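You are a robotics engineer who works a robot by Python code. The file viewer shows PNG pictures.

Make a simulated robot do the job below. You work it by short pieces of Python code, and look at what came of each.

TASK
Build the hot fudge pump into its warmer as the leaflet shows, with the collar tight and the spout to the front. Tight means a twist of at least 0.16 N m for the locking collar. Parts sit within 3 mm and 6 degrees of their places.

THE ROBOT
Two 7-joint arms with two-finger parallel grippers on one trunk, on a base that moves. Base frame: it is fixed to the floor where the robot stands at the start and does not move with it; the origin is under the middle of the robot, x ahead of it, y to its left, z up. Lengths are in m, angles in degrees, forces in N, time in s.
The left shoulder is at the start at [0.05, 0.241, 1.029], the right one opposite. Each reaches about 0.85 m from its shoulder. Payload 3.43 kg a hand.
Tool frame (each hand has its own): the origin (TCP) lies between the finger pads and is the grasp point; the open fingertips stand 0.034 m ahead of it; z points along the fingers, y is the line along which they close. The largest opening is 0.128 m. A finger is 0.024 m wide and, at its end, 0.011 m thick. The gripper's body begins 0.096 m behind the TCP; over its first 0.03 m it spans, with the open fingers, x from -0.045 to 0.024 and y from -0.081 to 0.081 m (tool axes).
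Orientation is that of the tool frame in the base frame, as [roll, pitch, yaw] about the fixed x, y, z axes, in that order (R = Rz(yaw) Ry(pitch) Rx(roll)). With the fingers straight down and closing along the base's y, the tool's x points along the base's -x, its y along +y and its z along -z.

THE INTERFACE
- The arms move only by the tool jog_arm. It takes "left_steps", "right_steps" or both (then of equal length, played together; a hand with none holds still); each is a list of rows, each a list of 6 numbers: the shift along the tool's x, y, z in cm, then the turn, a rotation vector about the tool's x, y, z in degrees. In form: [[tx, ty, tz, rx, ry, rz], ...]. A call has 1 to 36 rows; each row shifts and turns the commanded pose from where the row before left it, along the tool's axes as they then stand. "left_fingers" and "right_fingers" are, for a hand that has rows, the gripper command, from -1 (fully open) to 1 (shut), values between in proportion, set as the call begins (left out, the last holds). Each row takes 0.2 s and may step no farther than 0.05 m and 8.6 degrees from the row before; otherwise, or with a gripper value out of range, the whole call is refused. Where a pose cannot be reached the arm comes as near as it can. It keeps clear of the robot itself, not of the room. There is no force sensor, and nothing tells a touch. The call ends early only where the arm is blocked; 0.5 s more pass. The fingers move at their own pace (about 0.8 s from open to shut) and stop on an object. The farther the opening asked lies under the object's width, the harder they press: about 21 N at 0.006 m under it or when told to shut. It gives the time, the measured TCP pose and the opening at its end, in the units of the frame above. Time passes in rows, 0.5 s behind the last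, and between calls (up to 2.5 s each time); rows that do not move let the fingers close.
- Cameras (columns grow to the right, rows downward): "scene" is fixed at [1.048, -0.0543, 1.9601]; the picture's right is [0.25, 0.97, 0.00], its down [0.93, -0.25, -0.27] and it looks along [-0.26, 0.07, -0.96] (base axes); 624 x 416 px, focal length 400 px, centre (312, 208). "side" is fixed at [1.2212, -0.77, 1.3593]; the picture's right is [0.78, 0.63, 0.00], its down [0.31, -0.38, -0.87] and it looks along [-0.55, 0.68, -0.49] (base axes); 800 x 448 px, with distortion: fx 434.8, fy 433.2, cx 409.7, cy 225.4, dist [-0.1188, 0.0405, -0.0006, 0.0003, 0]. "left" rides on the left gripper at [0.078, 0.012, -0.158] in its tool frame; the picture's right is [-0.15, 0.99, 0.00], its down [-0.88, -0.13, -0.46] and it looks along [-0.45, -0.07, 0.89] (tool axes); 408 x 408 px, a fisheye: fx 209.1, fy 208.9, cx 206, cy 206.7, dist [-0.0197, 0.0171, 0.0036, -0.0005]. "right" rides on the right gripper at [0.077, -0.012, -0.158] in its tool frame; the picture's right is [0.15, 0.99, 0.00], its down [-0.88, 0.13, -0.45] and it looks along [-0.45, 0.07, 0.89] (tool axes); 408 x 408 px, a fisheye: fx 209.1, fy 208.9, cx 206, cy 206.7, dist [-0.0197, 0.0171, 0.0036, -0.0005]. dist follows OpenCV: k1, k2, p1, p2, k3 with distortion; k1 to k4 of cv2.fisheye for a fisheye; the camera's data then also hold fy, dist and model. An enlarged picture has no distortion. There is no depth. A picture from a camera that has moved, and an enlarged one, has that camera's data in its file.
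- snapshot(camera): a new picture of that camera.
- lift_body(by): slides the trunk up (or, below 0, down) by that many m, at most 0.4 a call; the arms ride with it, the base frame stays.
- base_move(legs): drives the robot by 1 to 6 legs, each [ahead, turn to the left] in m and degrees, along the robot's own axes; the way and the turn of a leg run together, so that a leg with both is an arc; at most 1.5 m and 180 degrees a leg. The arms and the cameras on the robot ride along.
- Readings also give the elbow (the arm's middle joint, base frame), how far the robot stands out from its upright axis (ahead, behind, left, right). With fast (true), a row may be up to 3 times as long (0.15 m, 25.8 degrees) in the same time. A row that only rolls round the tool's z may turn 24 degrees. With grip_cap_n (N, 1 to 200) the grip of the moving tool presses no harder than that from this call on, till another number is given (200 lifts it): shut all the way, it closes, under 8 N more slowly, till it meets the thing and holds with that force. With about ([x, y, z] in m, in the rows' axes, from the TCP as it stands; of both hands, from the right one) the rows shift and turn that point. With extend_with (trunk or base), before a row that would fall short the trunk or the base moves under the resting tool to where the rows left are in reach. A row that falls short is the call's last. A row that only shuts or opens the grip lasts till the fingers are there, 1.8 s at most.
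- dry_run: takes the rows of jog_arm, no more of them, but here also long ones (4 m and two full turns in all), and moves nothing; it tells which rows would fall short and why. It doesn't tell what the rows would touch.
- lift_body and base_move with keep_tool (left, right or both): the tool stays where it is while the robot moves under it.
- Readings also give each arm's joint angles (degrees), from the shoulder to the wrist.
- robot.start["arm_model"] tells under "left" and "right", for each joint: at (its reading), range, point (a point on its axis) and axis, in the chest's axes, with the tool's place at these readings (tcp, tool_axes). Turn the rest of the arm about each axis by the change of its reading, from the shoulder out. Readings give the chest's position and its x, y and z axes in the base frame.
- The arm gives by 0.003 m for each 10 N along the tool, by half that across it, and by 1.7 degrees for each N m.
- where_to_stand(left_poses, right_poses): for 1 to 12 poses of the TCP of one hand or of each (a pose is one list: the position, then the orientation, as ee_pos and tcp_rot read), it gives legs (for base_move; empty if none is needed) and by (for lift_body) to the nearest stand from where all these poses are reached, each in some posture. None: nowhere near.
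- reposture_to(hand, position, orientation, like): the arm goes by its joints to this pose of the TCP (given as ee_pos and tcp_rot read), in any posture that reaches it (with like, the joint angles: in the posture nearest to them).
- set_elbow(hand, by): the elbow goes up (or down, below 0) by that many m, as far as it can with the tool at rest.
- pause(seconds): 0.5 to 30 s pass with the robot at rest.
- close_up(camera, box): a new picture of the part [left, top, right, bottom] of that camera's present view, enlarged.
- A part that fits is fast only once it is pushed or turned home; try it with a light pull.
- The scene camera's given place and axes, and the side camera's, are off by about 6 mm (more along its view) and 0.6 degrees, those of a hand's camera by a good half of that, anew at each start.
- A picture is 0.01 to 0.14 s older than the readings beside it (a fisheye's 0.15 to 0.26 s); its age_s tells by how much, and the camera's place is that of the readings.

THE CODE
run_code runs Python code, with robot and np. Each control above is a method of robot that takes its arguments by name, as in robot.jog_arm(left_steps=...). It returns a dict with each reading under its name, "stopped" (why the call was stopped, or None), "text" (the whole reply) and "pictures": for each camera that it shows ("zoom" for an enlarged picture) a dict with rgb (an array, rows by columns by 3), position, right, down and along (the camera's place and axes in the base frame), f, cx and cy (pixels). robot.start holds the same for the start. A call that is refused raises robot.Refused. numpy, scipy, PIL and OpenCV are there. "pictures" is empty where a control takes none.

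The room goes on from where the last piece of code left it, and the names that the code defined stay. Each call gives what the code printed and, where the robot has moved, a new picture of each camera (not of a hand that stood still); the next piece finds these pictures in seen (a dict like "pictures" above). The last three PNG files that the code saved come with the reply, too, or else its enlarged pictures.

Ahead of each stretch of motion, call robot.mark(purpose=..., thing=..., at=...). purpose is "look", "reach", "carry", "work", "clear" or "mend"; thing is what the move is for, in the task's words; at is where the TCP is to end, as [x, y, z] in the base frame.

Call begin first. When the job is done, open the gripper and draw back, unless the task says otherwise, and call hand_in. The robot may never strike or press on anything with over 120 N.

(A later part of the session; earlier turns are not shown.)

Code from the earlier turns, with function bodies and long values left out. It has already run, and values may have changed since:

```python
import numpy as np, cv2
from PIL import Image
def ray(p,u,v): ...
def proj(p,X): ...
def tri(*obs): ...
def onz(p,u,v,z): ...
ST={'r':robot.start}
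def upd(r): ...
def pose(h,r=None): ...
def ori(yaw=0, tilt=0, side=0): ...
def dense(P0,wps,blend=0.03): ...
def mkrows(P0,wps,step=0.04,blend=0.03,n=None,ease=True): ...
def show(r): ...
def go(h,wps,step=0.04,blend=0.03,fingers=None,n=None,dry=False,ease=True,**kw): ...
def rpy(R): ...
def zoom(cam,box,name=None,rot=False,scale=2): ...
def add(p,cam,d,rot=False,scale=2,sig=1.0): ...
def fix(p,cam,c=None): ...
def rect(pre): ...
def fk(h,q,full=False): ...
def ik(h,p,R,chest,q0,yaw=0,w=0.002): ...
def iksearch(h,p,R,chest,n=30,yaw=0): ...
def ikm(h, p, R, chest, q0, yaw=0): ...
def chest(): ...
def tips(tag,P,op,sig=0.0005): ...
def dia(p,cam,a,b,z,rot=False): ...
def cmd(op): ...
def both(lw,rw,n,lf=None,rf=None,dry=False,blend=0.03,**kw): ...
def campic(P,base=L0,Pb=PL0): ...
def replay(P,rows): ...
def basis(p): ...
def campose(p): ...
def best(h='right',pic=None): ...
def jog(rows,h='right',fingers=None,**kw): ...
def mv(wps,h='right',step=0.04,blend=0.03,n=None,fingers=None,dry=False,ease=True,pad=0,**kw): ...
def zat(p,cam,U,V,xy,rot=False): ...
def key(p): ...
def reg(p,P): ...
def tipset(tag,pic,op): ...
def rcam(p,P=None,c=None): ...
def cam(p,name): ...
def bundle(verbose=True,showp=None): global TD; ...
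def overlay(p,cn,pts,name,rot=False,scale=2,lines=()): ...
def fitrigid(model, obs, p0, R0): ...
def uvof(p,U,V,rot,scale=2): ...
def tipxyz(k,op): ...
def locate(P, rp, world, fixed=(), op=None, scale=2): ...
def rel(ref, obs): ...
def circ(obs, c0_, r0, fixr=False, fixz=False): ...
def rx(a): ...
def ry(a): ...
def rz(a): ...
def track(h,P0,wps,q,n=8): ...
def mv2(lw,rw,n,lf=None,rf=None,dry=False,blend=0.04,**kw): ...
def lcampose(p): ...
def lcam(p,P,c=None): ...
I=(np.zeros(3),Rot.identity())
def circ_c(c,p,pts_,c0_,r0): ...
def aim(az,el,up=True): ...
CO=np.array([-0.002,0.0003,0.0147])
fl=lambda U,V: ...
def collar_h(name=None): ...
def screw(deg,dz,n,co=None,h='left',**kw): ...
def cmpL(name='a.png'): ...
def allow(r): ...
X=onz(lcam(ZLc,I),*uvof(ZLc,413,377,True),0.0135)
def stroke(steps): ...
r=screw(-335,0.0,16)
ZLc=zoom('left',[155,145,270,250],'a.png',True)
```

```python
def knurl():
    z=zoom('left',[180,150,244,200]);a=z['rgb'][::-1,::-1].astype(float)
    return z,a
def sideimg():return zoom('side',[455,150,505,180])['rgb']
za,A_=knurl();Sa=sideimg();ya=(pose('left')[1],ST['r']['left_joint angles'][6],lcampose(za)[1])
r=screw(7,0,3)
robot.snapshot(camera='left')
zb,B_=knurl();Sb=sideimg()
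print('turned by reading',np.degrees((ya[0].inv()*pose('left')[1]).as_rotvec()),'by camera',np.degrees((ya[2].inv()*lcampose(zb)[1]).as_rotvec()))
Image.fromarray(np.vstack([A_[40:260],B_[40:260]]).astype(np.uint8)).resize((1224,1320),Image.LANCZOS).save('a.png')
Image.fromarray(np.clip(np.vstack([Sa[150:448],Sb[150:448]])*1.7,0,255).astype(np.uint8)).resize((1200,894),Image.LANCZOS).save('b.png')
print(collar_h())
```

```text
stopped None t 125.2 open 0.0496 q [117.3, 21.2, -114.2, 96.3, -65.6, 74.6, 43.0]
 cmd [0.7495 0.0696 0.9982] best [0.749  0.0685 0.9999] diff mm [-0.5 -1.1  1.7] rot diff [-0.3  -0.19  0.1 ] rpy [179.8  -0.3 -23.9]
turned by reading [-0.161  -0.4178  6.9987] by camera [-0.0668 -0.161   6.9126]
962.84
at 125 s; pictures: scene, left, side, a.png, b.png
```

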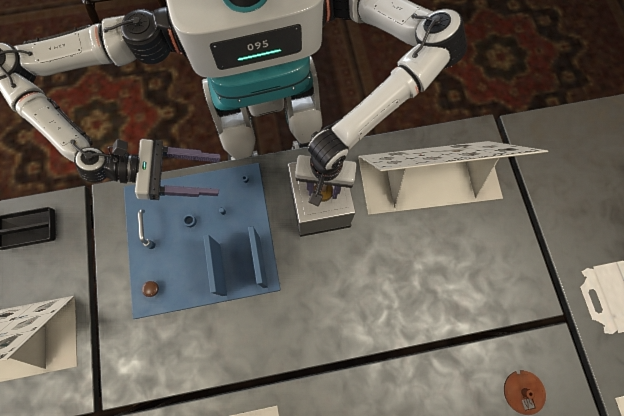

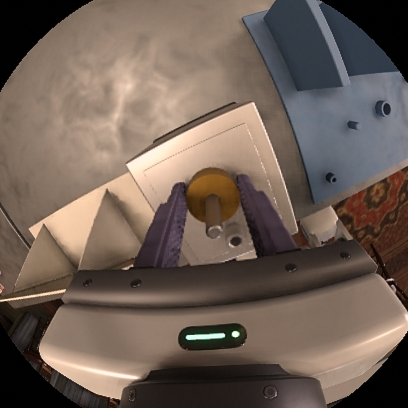

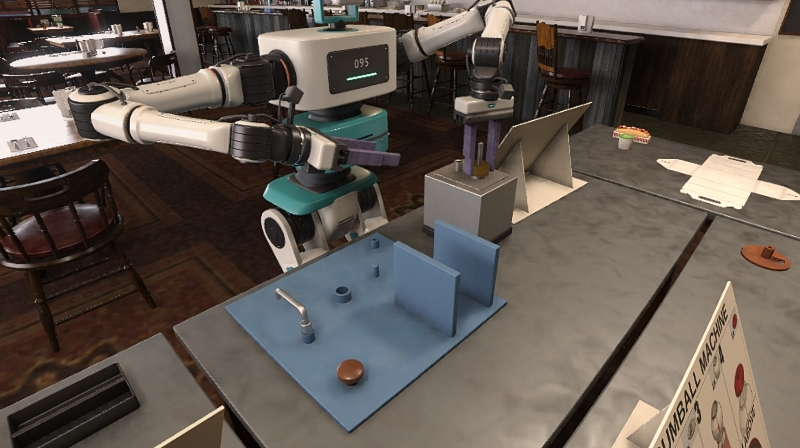

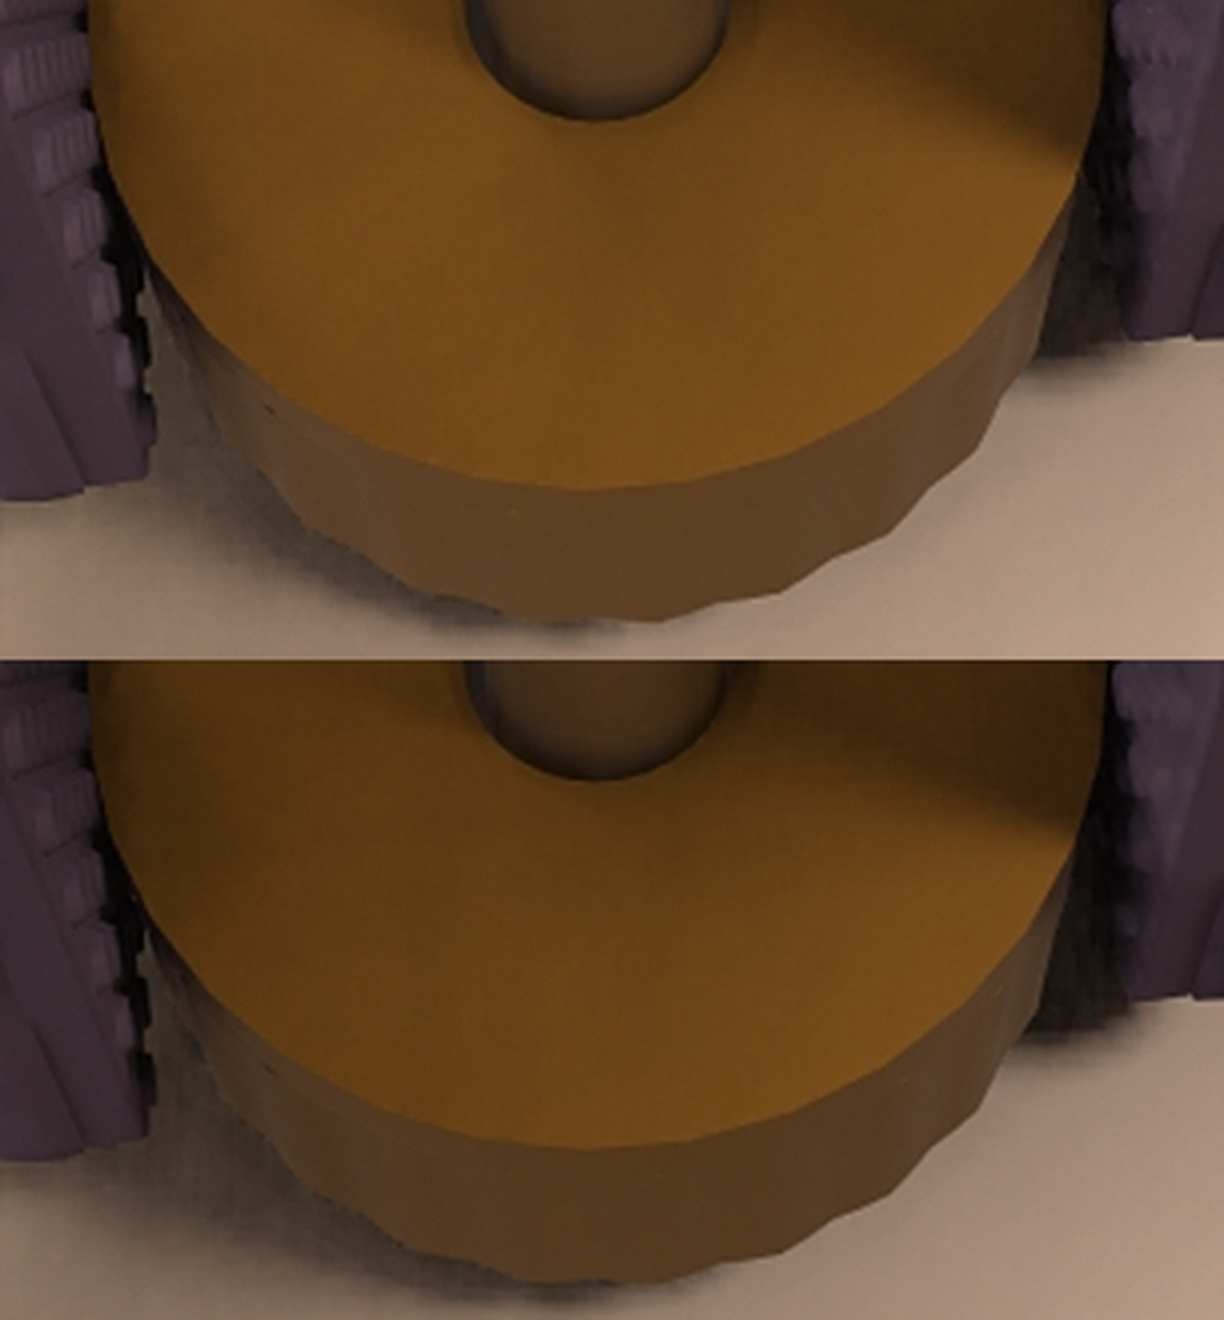

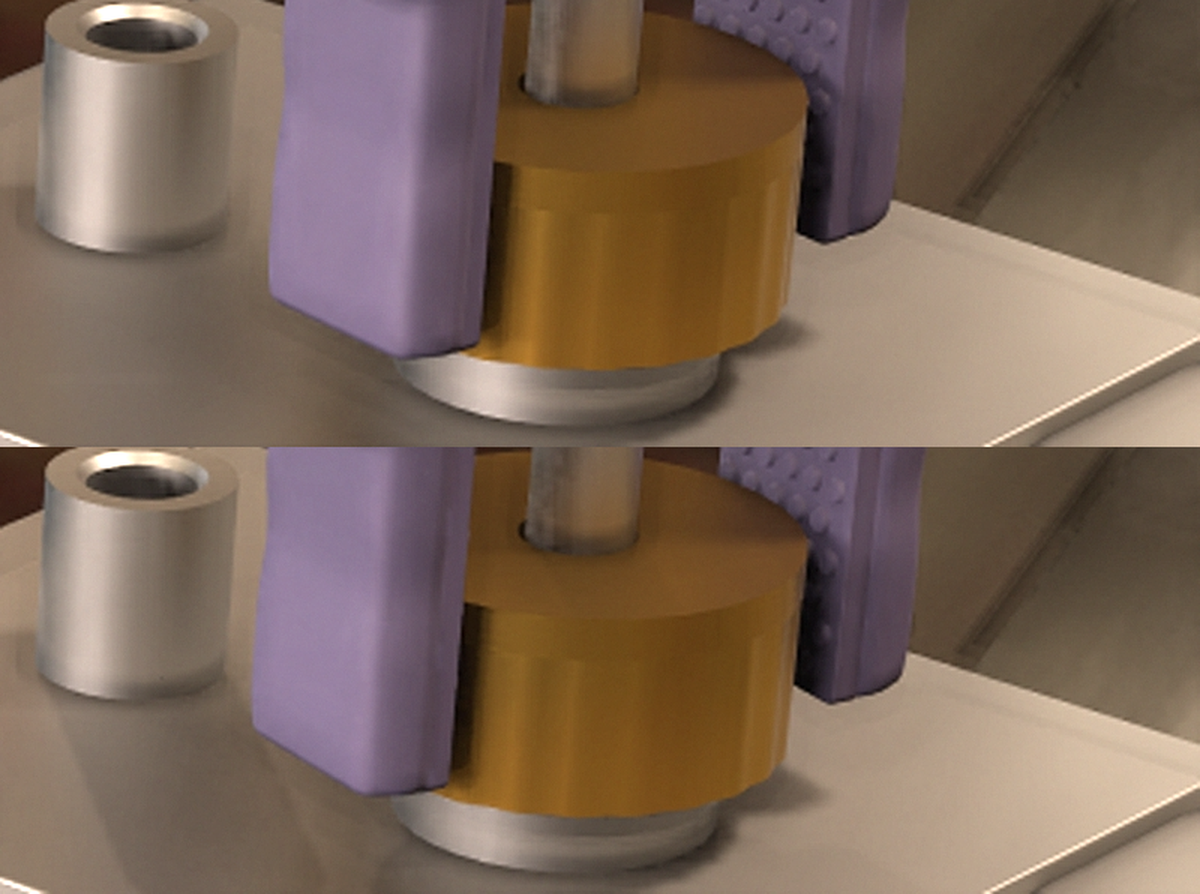

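```python
def turncheck(d_,ref):
    h0=collar_h();r=screw(d_,d_/360*0.003,max(3,int(np.ceil(d_/18+0.8))));h1=collar_h('b.png');print('rim z',h1,'sank',round(h0-h1,2),'of',round(d_/120,2));allow(r)
    z,B=knurl();Image.fromarray(np.vstack([ref[130:260],B[130:260]]).astype(np.uint8)).resize((1224,780),Image.LANCZOS).save('a.png');return B
B2=turncheck(90,B_)
```

```text
stopped None t 126.7 open 0.0496 q [110.3, 23.2, -105.3, 96.4, -72.1, 81.3, -44.0]
 cmd [0.747  0.0682 0.9975] best [0.7476 0.0677 0.9987] diff mm [ 0.6 -0.5  1.2] rot diff [-0.09  0.04 -0.  ] rpy [ 180.    -0.1 -114. ]
rim z 962.04 sank 0.8 of 0.75
["left joints allow a turn about the tool's z of: [130.0, -240.0]"]
at 127 s; pictures: scene, left, side, b.png, a.png
```

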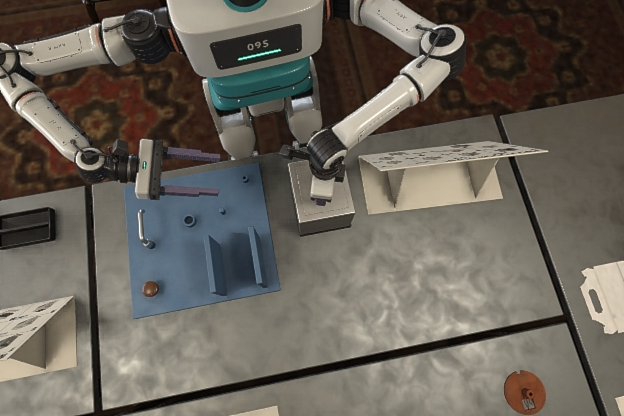

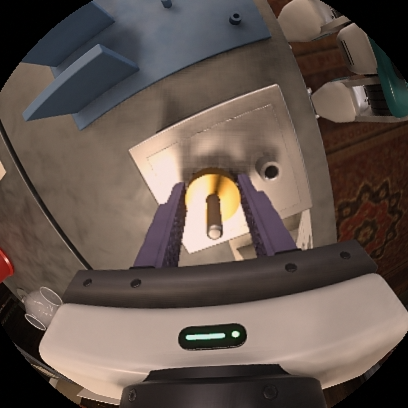

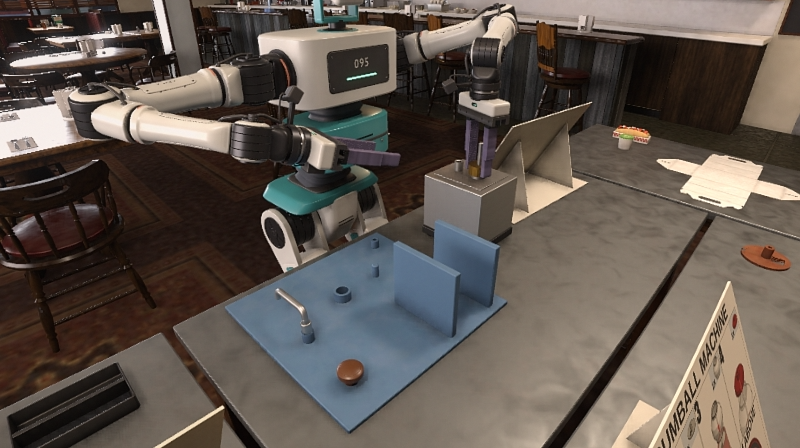

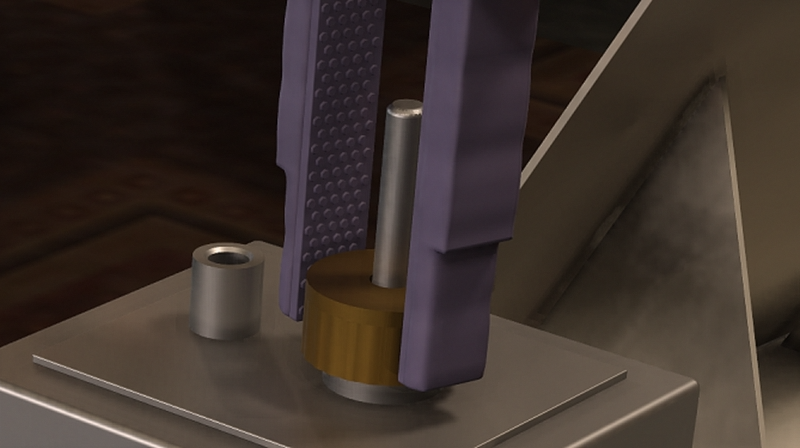

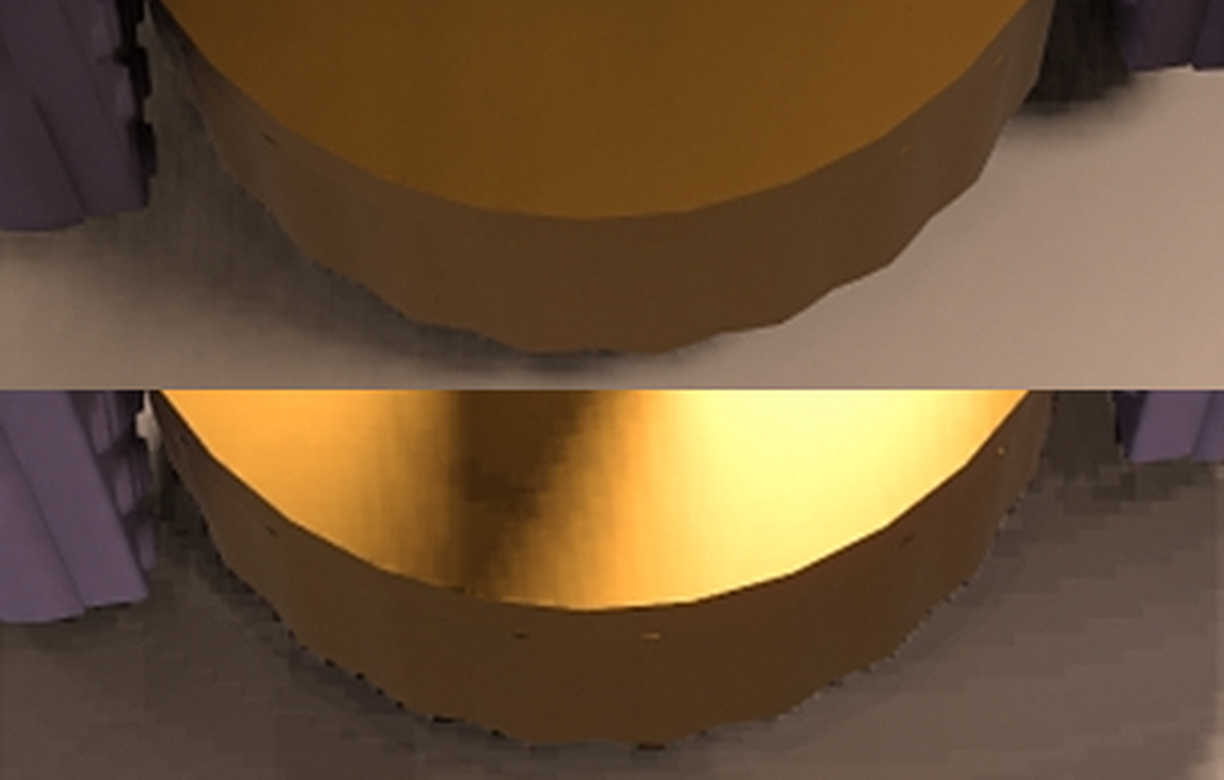

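```python
B3=turncheck(121,B_)
```

```text
stopped None t 128.6 open 0.0496 q [103.0, 25.4, -96.3, 97.1, -78.5, 87.6, -163.4]
 cmd [0.7462 0.0716 0.9965] best [0.7474 0.0717 0.9982] diff mm [1.2 0.1 1.7] rot diff [-0.16 -0.12  0.2 ] rpy [-180.     0.2  125.2]
rim z 960.88 sank 1.16 of 1.01
["left joints allow a turn about the tool's z of: [10.0, -360.0]"]
at 129 s; pictures: scene, left, side, b.png, a.png
```

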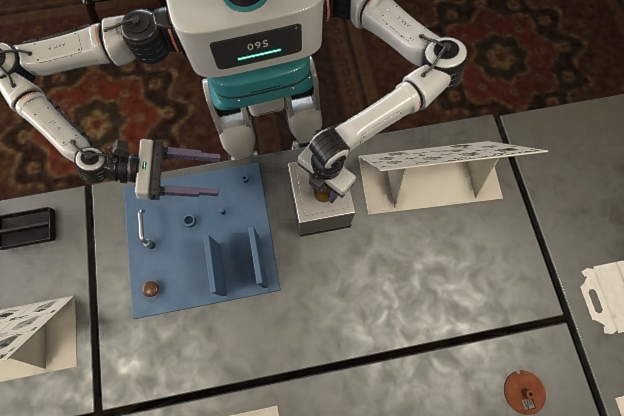

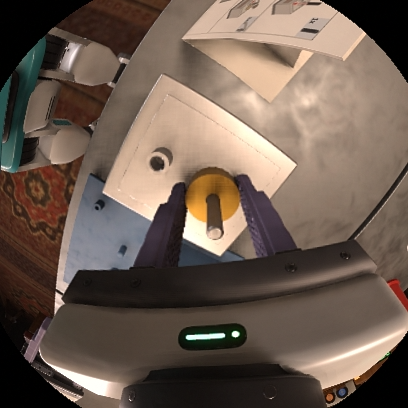

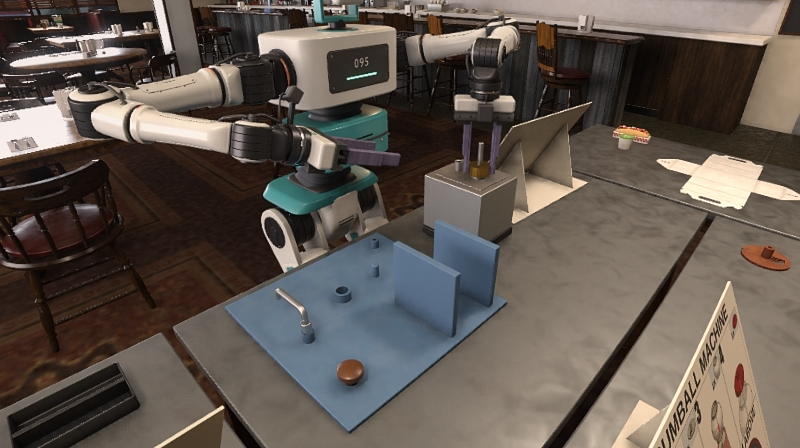

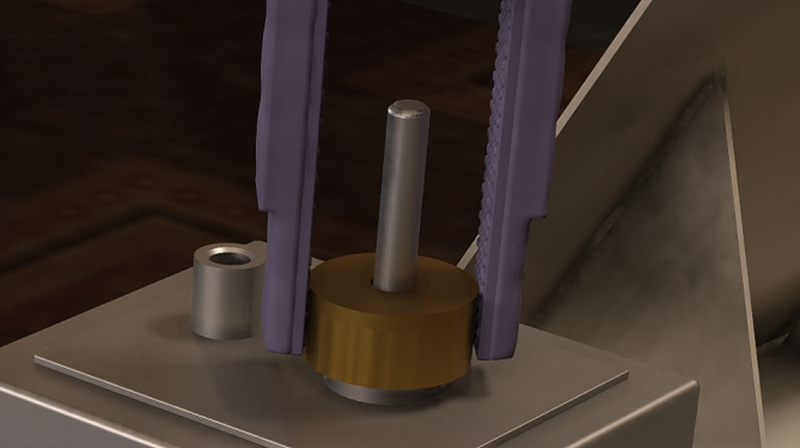

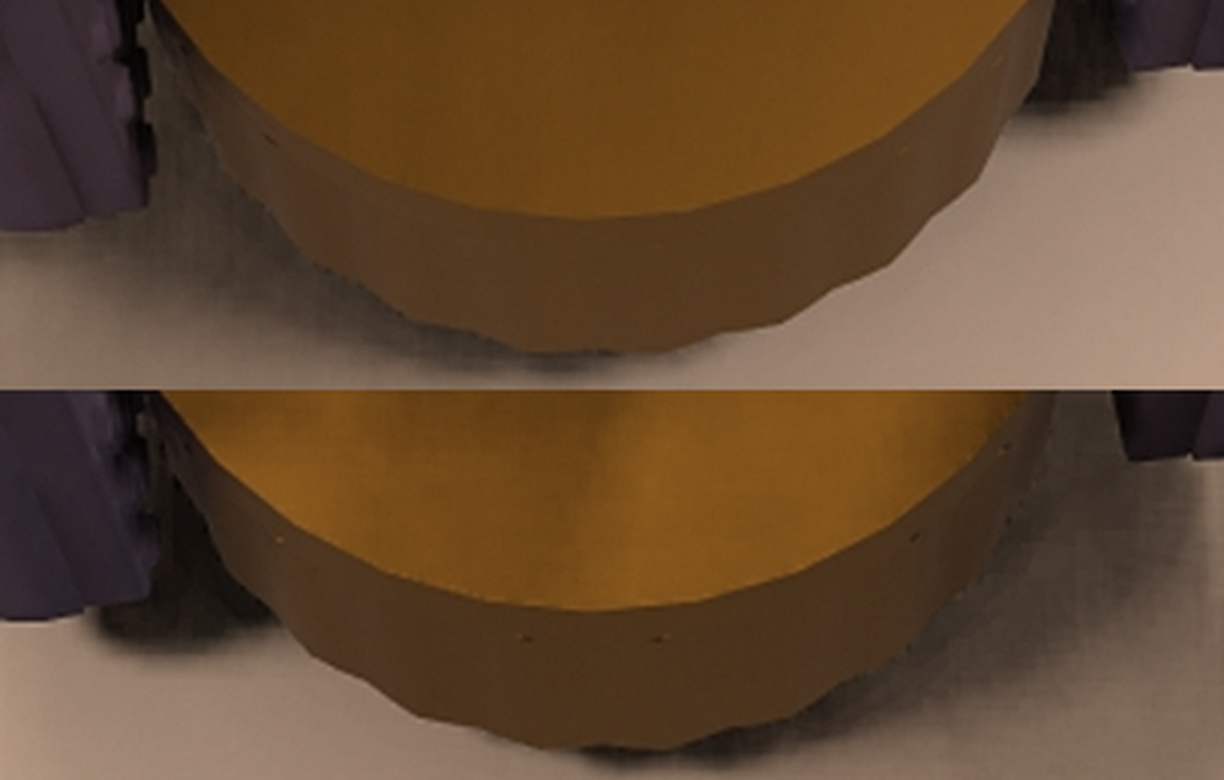

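```python
r=jog([[0]*6],h='left',fingers=cmd(0.061))
r=screw(-335,0.0,16);allow(r)
r=jog([[0]*6],h='left',fingers=1,grip_cap_n=10)
z,B4=knurl();print('rim z',collar_h('b.png'))
B5=turncheck(22,B4)
```

```text
stopped None t 129.4 open 0.0606 q [103.0, 25.3, -96.4, 97.1, -78.5, 87.7, -163.3]
 cmd [0.7462 0.0716 0.9965] best [0.7475 0.0718 0.9982] diff mm [1.3 0.2 1.7] rot diff [-0.16 -0.12  0.2 ] rpy [-180.     0.2  125.2]
stopped None t 133.3 open 0.0606 q [130.4, 13.6, -131.8, 97.1, -49.5, 61.8, 158.9]
 cmd [0.7469 0.0721 0.9965] best [0.7471 0.0714 0.999 ] diff mm [ 0.2 -0.7  2.5] rot diff [-0.05 -0.31  0.1 ] rpy [179.7   0.1 100.1]
["left joints allow a turn about the tool's z of: [340.0, -20.0]"]
stopped None t 135.4 open 0.0494 q [130.3, 13.6, -131.8, 97.1, -49.7, 61.7, 158.5]
 cmd [0.7469 0.0721 0.9965] best [0.7472 0.0711 0.9992] diff mm [ 0.3 -1.   2.7] rot diff [-0.05 -0.31 -0.1 ] rpy [179.7   0.1  99.9]
rim z 960.91
stopped None t 136.4 open 0.0497 q [127.5, 15.9, -128.1, 97.0, -53.7, 64.4, 138.8]
 cmd [0.7477 0.0722 0.9963] best [0.7476 0.0716 0.9982] diff mm [-0.1 -0.6  1.9] rot diff [-0.28 -0.35 -0.1 ] rpy [179.6   0.2  77.9]
rim z 960.72 sank 0.19 of 0.18
["left joints allow a turn about the tool's z of: [320.0, -50.0]"]
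at 136 s; pictures: scene, left, side, b.png, a.png
```

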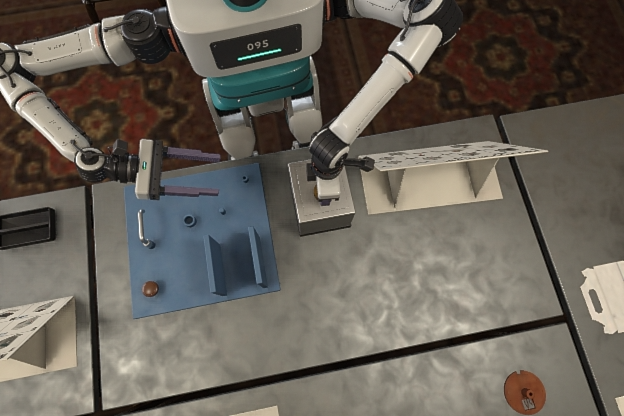

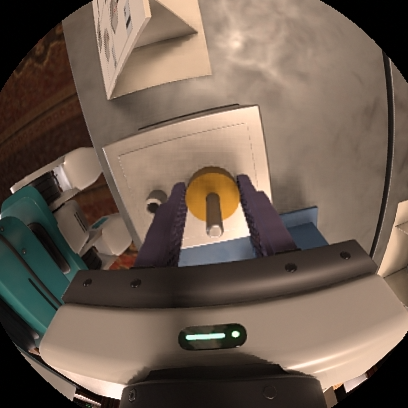

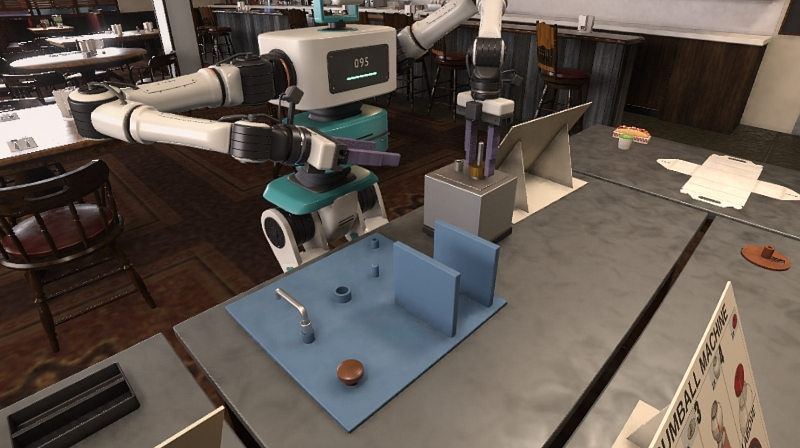

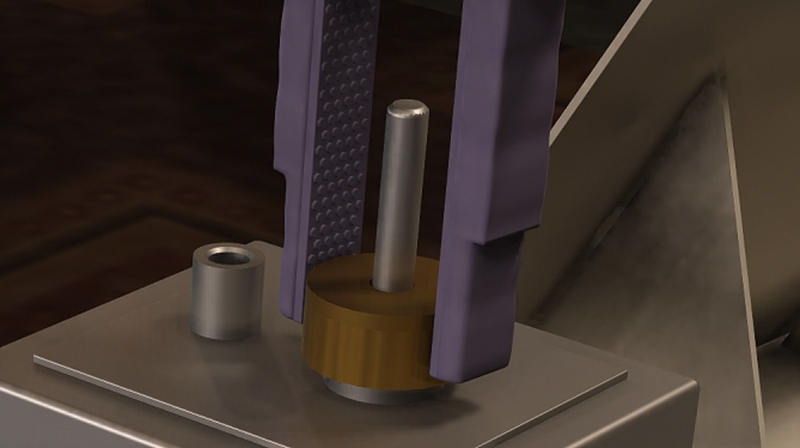

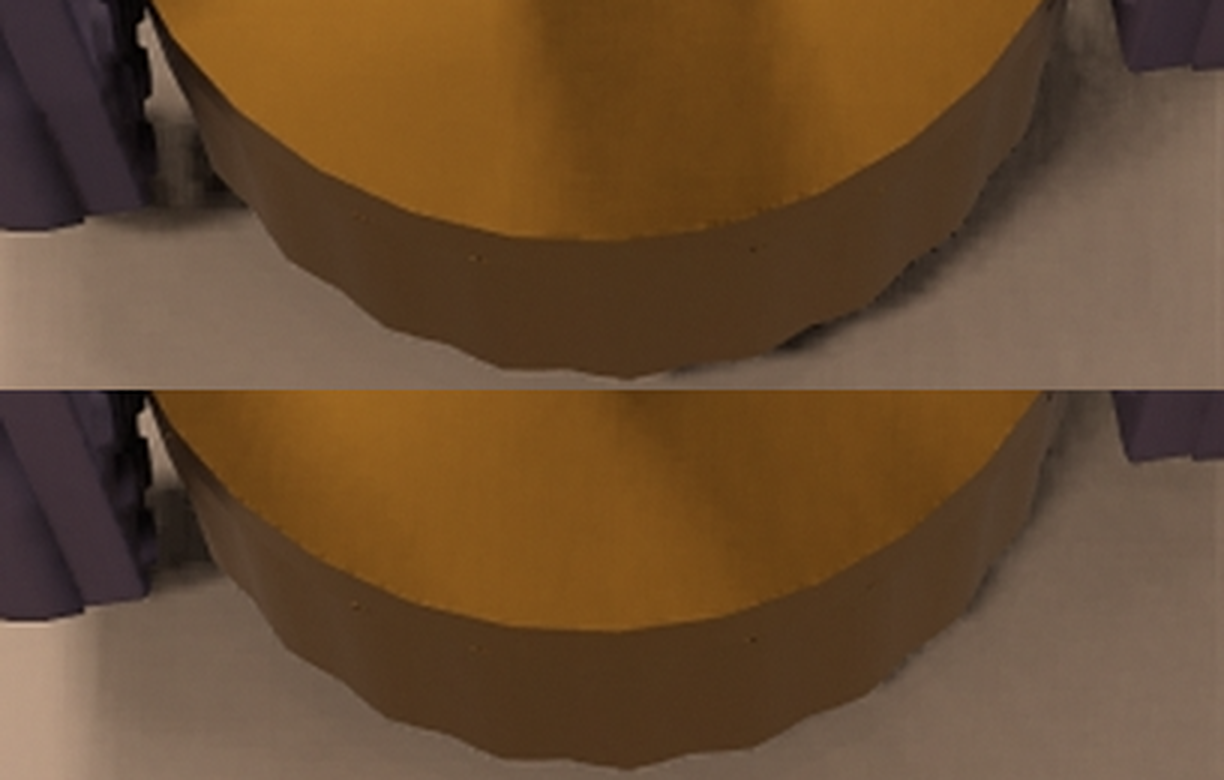

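```python
B6=turncheck(97,B4)
```

```text
stopped None t 138.1 open 0.0497 q [117.2, 21.1, -114.4, 96.2, -65.8, 74.2, 47.9]
 cmd [0.7496 0.0698 0.9955] best [0.7508 0.0672 0.9977] diff mm [ 1.2 -2.6  2.2] rot diff [-0.48 -0.47 -0.1 ] rpy [179.7  -0.6 -19.1]
rim z 959.95 sank 0.75 of 0.81
["left joints allow a turn about the tool's z of: [220.0, -140.0]"]
at 138 s; pictures: scene, left, side, b.png, a.png
```

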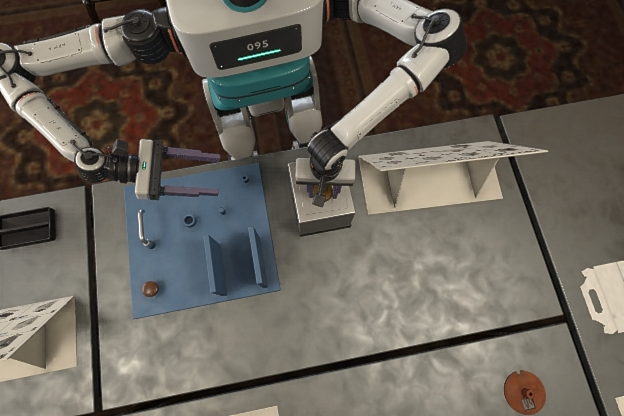

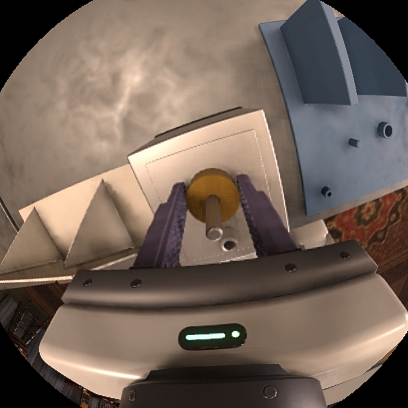

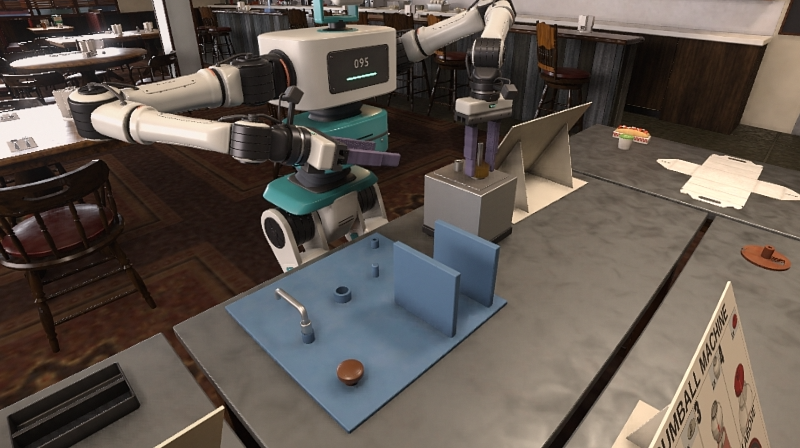

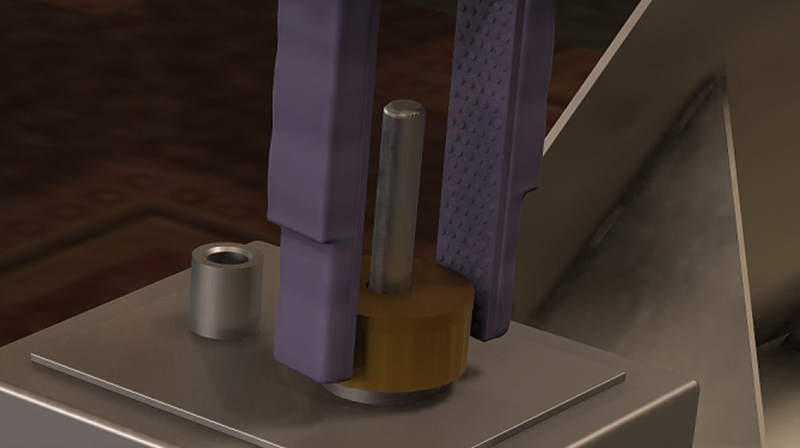

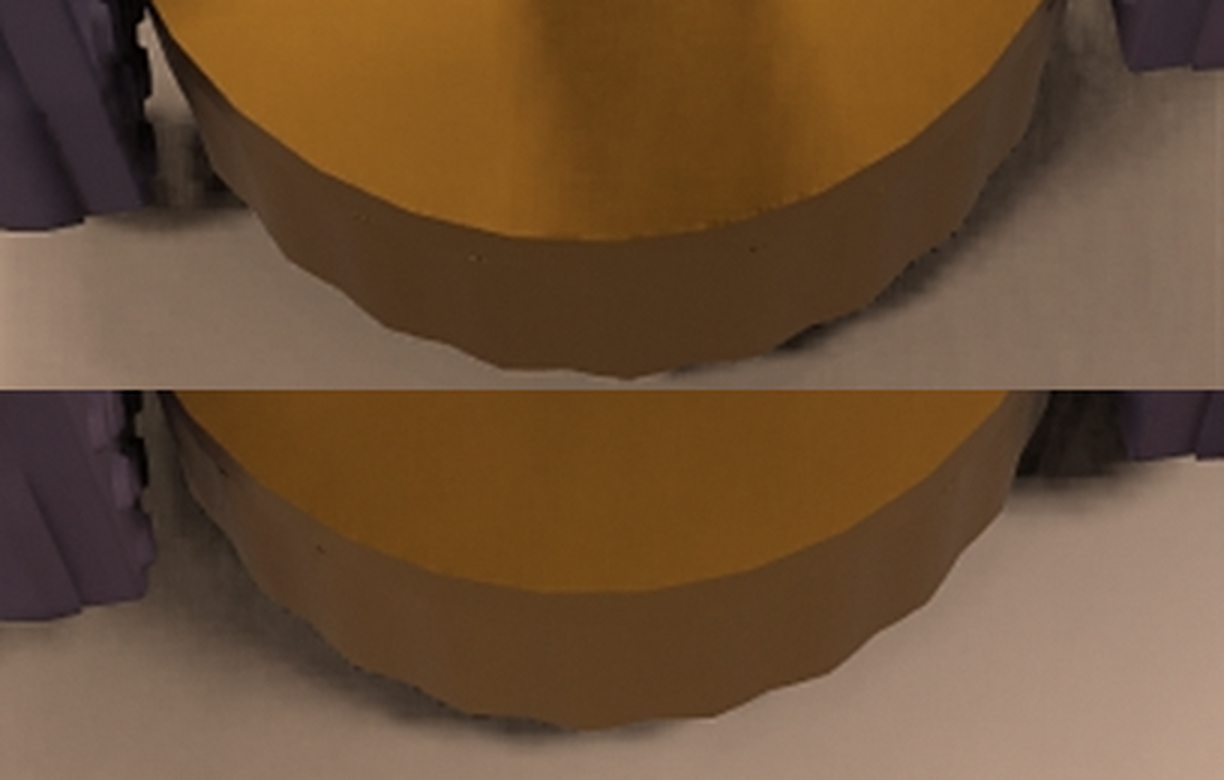

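```python
def test(d_):
    za,A=knurl();Sa=sideimg();ya=(pose('left')[1],lcampose(za)[1])
    r=screw(d_,0,3);robot.snapshot(camera='left')
    zb,B=knurl();Sb=sideimg()
    print('turned by reading',np.degrees((ya[0].inv()*pose('left')[1]).as_rotvec()),'by camera',np.degrees((ya[1].inv()*lcampose(zb)[1]).as_rotvec()))
    Image.fromarray(np.vstack([A[130:260],B[130:260]]).astype(np.uint8)).resize((1224,780),Image.LANCZOS).save('a.png')
    Image.fromarray(np.clip(np.vstack([Sa[150:448],Sb[150:448]])*1.7,0,255).astype(np.uint8)).resize((1200,894),Image.LANCZOS).save('b.png')
    print(collar_h())
test(7)
```

```text
stopped None t 138.9 open 0.0498 q [116.4, 21.1, -113.4, 95.8, -66.3, 75.2, 41.5]
 cmd [0.7495 0.0696 0.9955] best [0.7507 0.0667 0.999 ] diff mm [ 1.2 -2.9  3.5] rot diff [-0.22 -0.23  0.4 ] rpy [179.9  -0.3 -25.6]
turned by reading [ 0.1487 -0.3224  6.4987] by camera [ 0.2353 -0.336   6.6676]
959.94
at 139 s; pictures: scene, left, side, a.png, b.png
```

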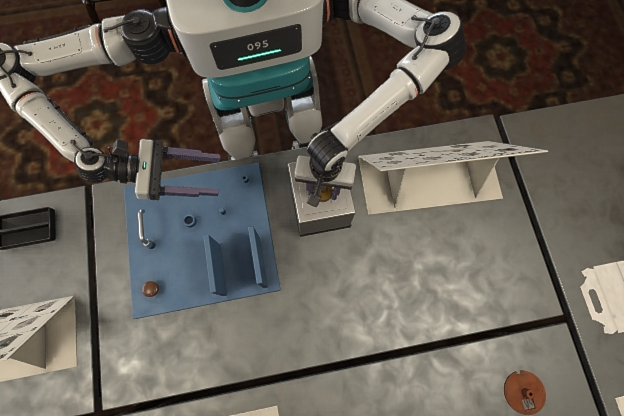

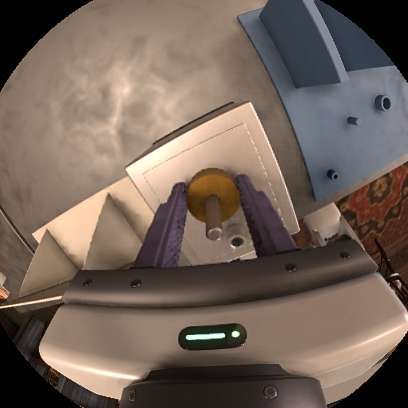

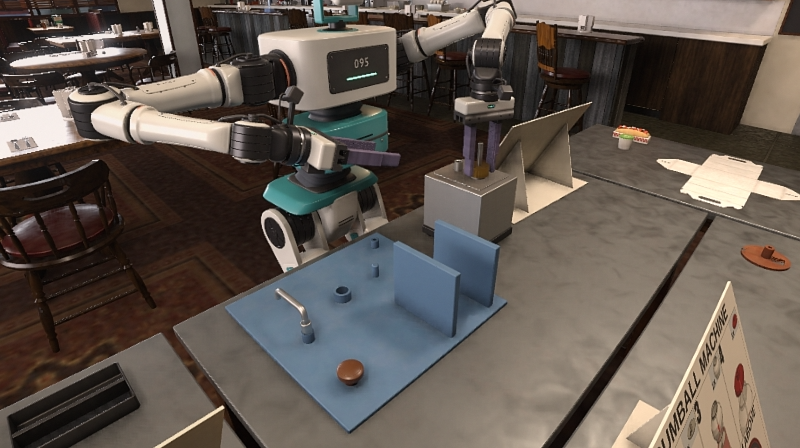

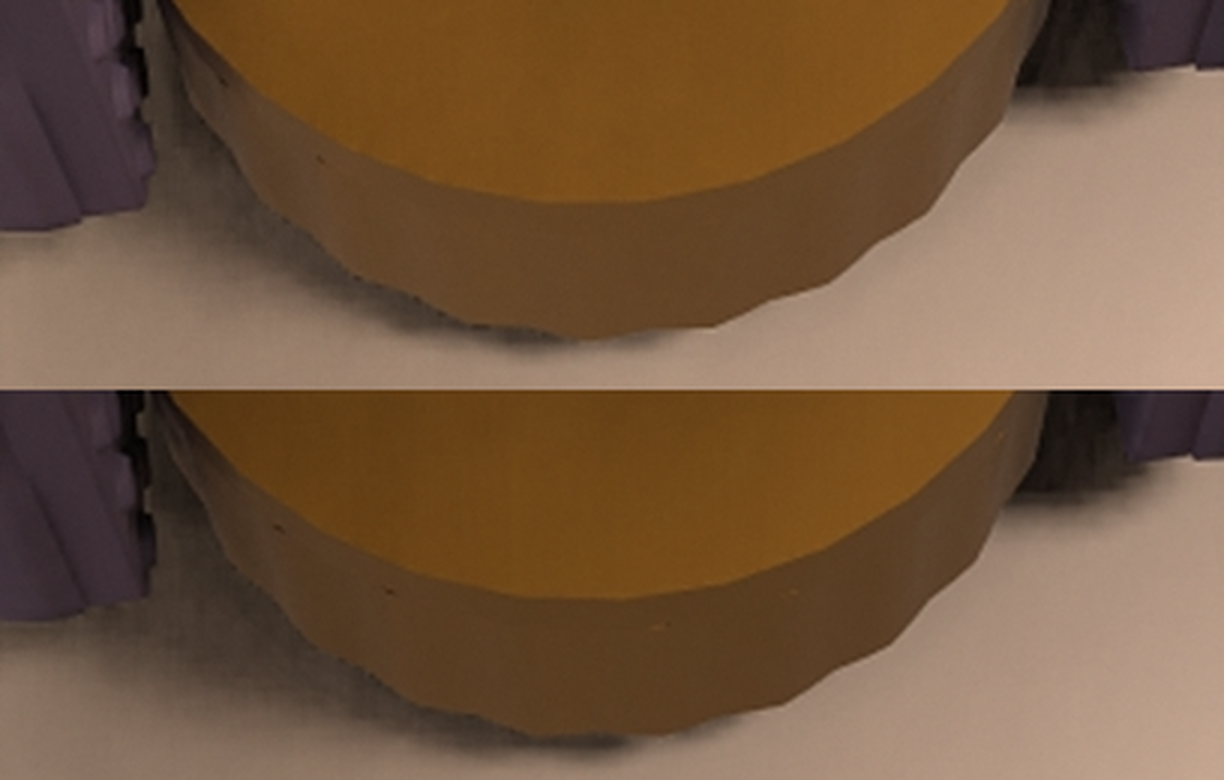

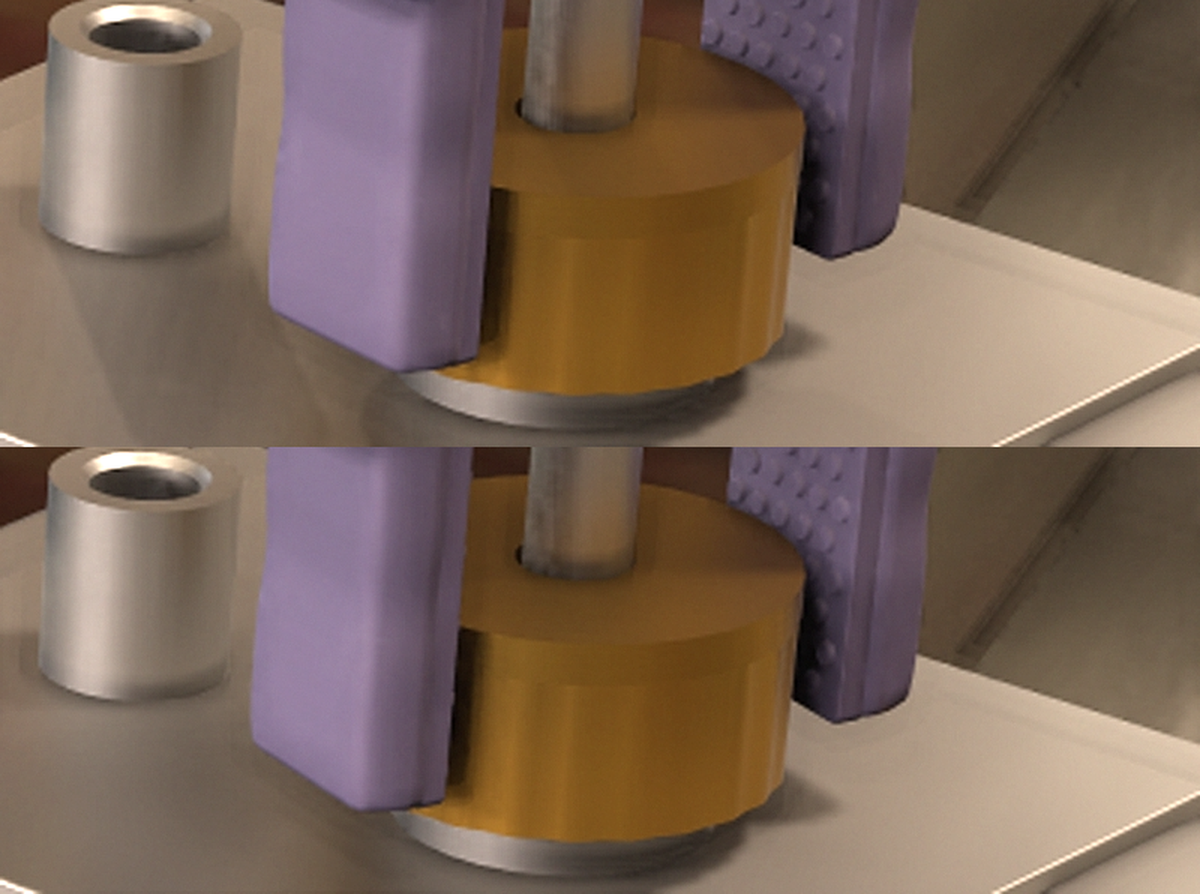

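```python
r=jog([[0]*6],h='left',fingers=1,grip_cap_n=15)
test(6)
```

```text
stopped None t 139.4 open 0.0496 q [116.4, 21.2, -113.4, 96.1, -66.5, 75.1, 41.4]
 cmd [0.7495 0.0696 0.9955] best [0.7506 0.0668 0.999 ] diff mm [ 1.1 -2.8  3.5] rot diff [-0.31 -0.41 -0.1 ] rpy [179.9  -0.5 -26.1]
stopped None t 140.4 open 0.0499 q [115.8, 21.4, -112.6, 95.9, -66.9, 75.7, 35.7]
 cmd [0.7494 0.0694 0.9955] best [0.7505 0.0664 0.9989] diff mm [ 1.1 -3.   3.4] rot diff [-0.3  -0.29  0.1 ] rpy [179.9  -0.4 -31.9]
turned by reading [-0.0456 -0.11    5.7996] by camera [-0.0716 -0.1543  5.8179]
959.96
at 140 s; pictures: scene, left, side, a.png, b.png
```

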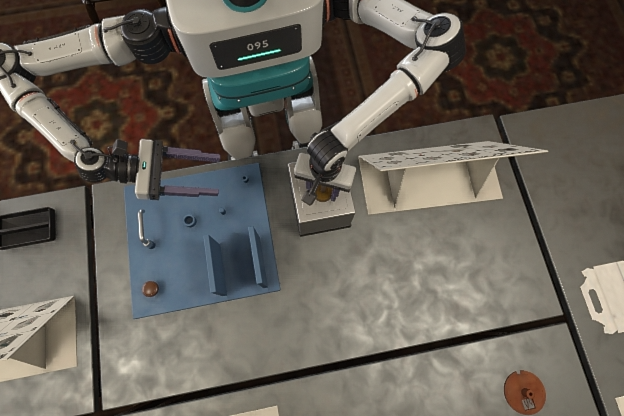

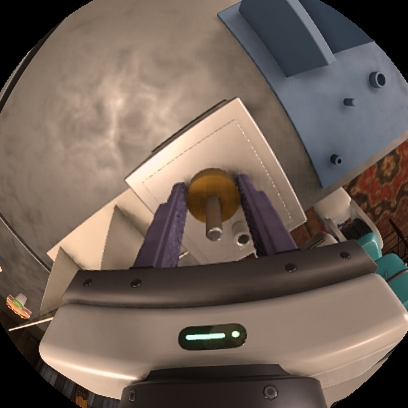

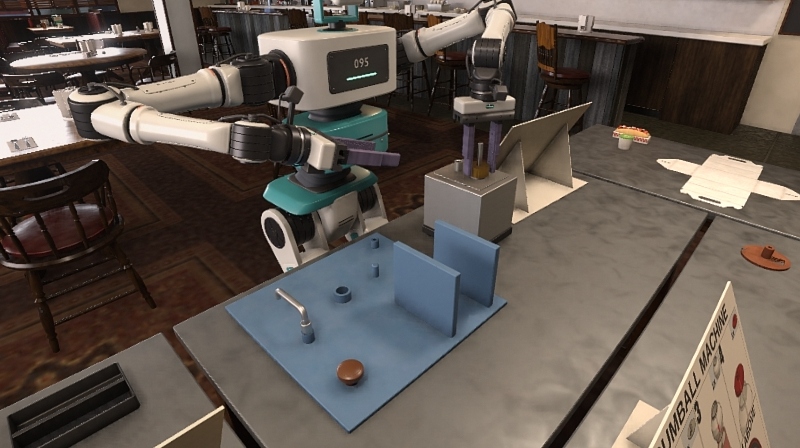

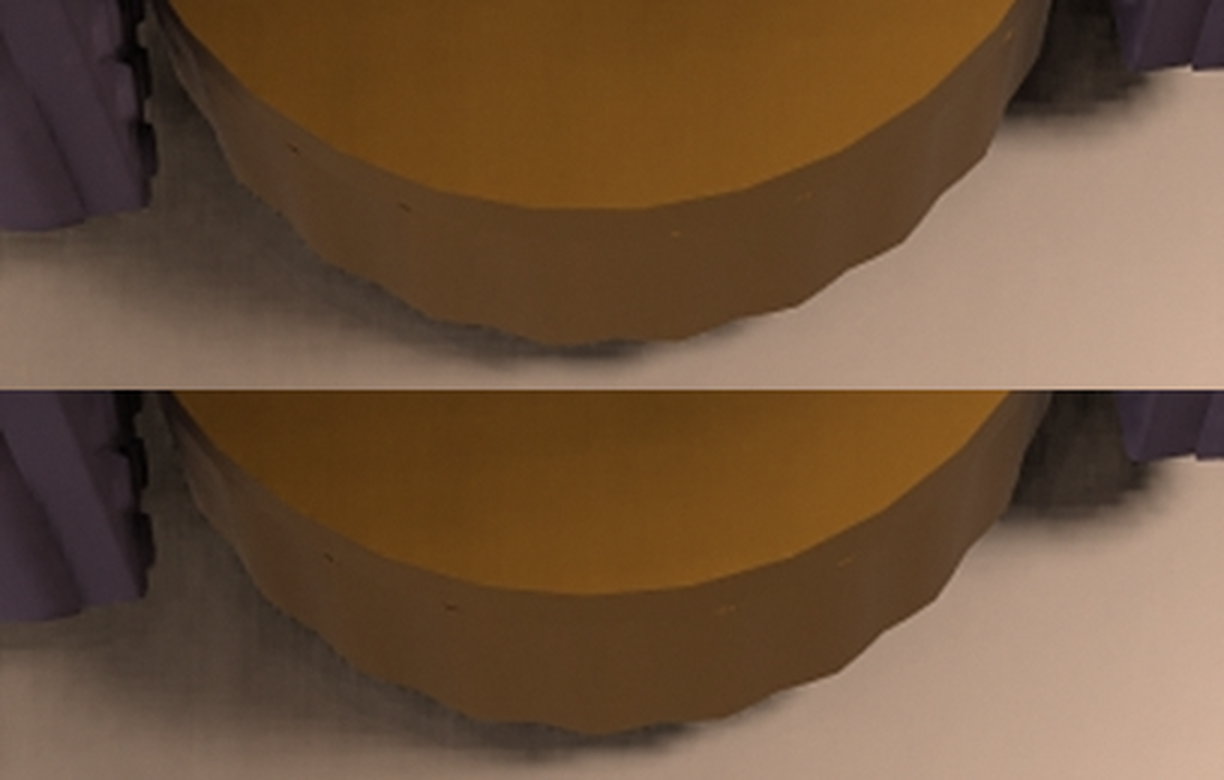

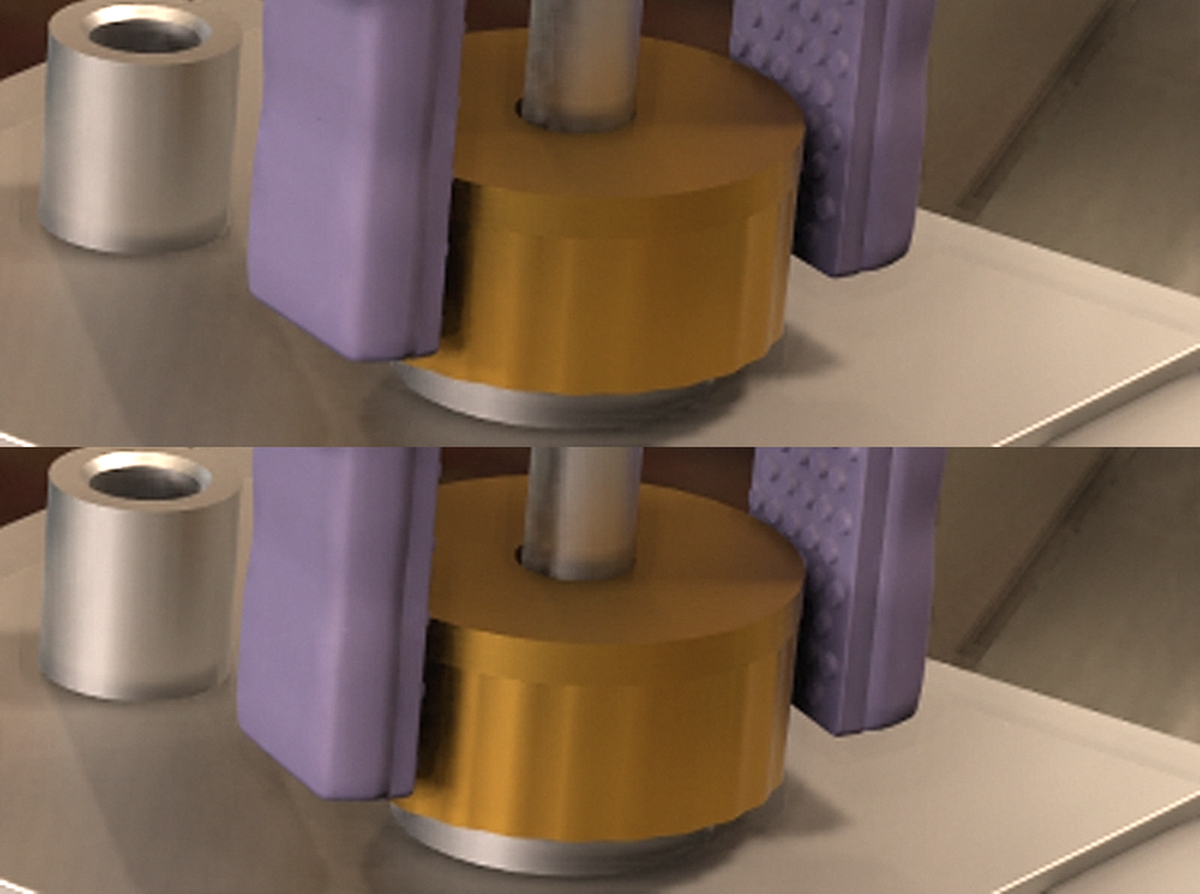

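```python
r=jog([[0]*6],h='left',fingers=1,grip_cap_n=200)
test(9)
```

```text
stopped None t 141.1 open 0.0494 q [115.9, 21.6, -112.6, 96.2, -67.1, 75.4, 35.8]
 cmd [0.7494 0.0694 0.9955] best [0.7505 0.0665 0.9989] diff mm [ 1.1 -2.9  3.4] rot diff [-0.46 -0.54  0.1 ] rpy [179.9  -0.7 -31.9]
stopped None t 142.0 open 0.0496 q [114.9, 21.7, -111.5, 96.1, -67.8, 76.6, 27.7]
 cmd [0.7493 0.0691 0.9955] best [0.7503 0.0656 0.9975] diff mm [ 1.  -3.5  2. ] rot diff [-0.34 -0.24  0.7 ] rpy [179.9  -0.4 -40.3]
turned by reading [-0.0806 -0.3141  8.3991] by camera [-0.0675 -0.3369  8.4543]
959.94
at 142 s; pictures: scene, left, side, a.png, b.png
```

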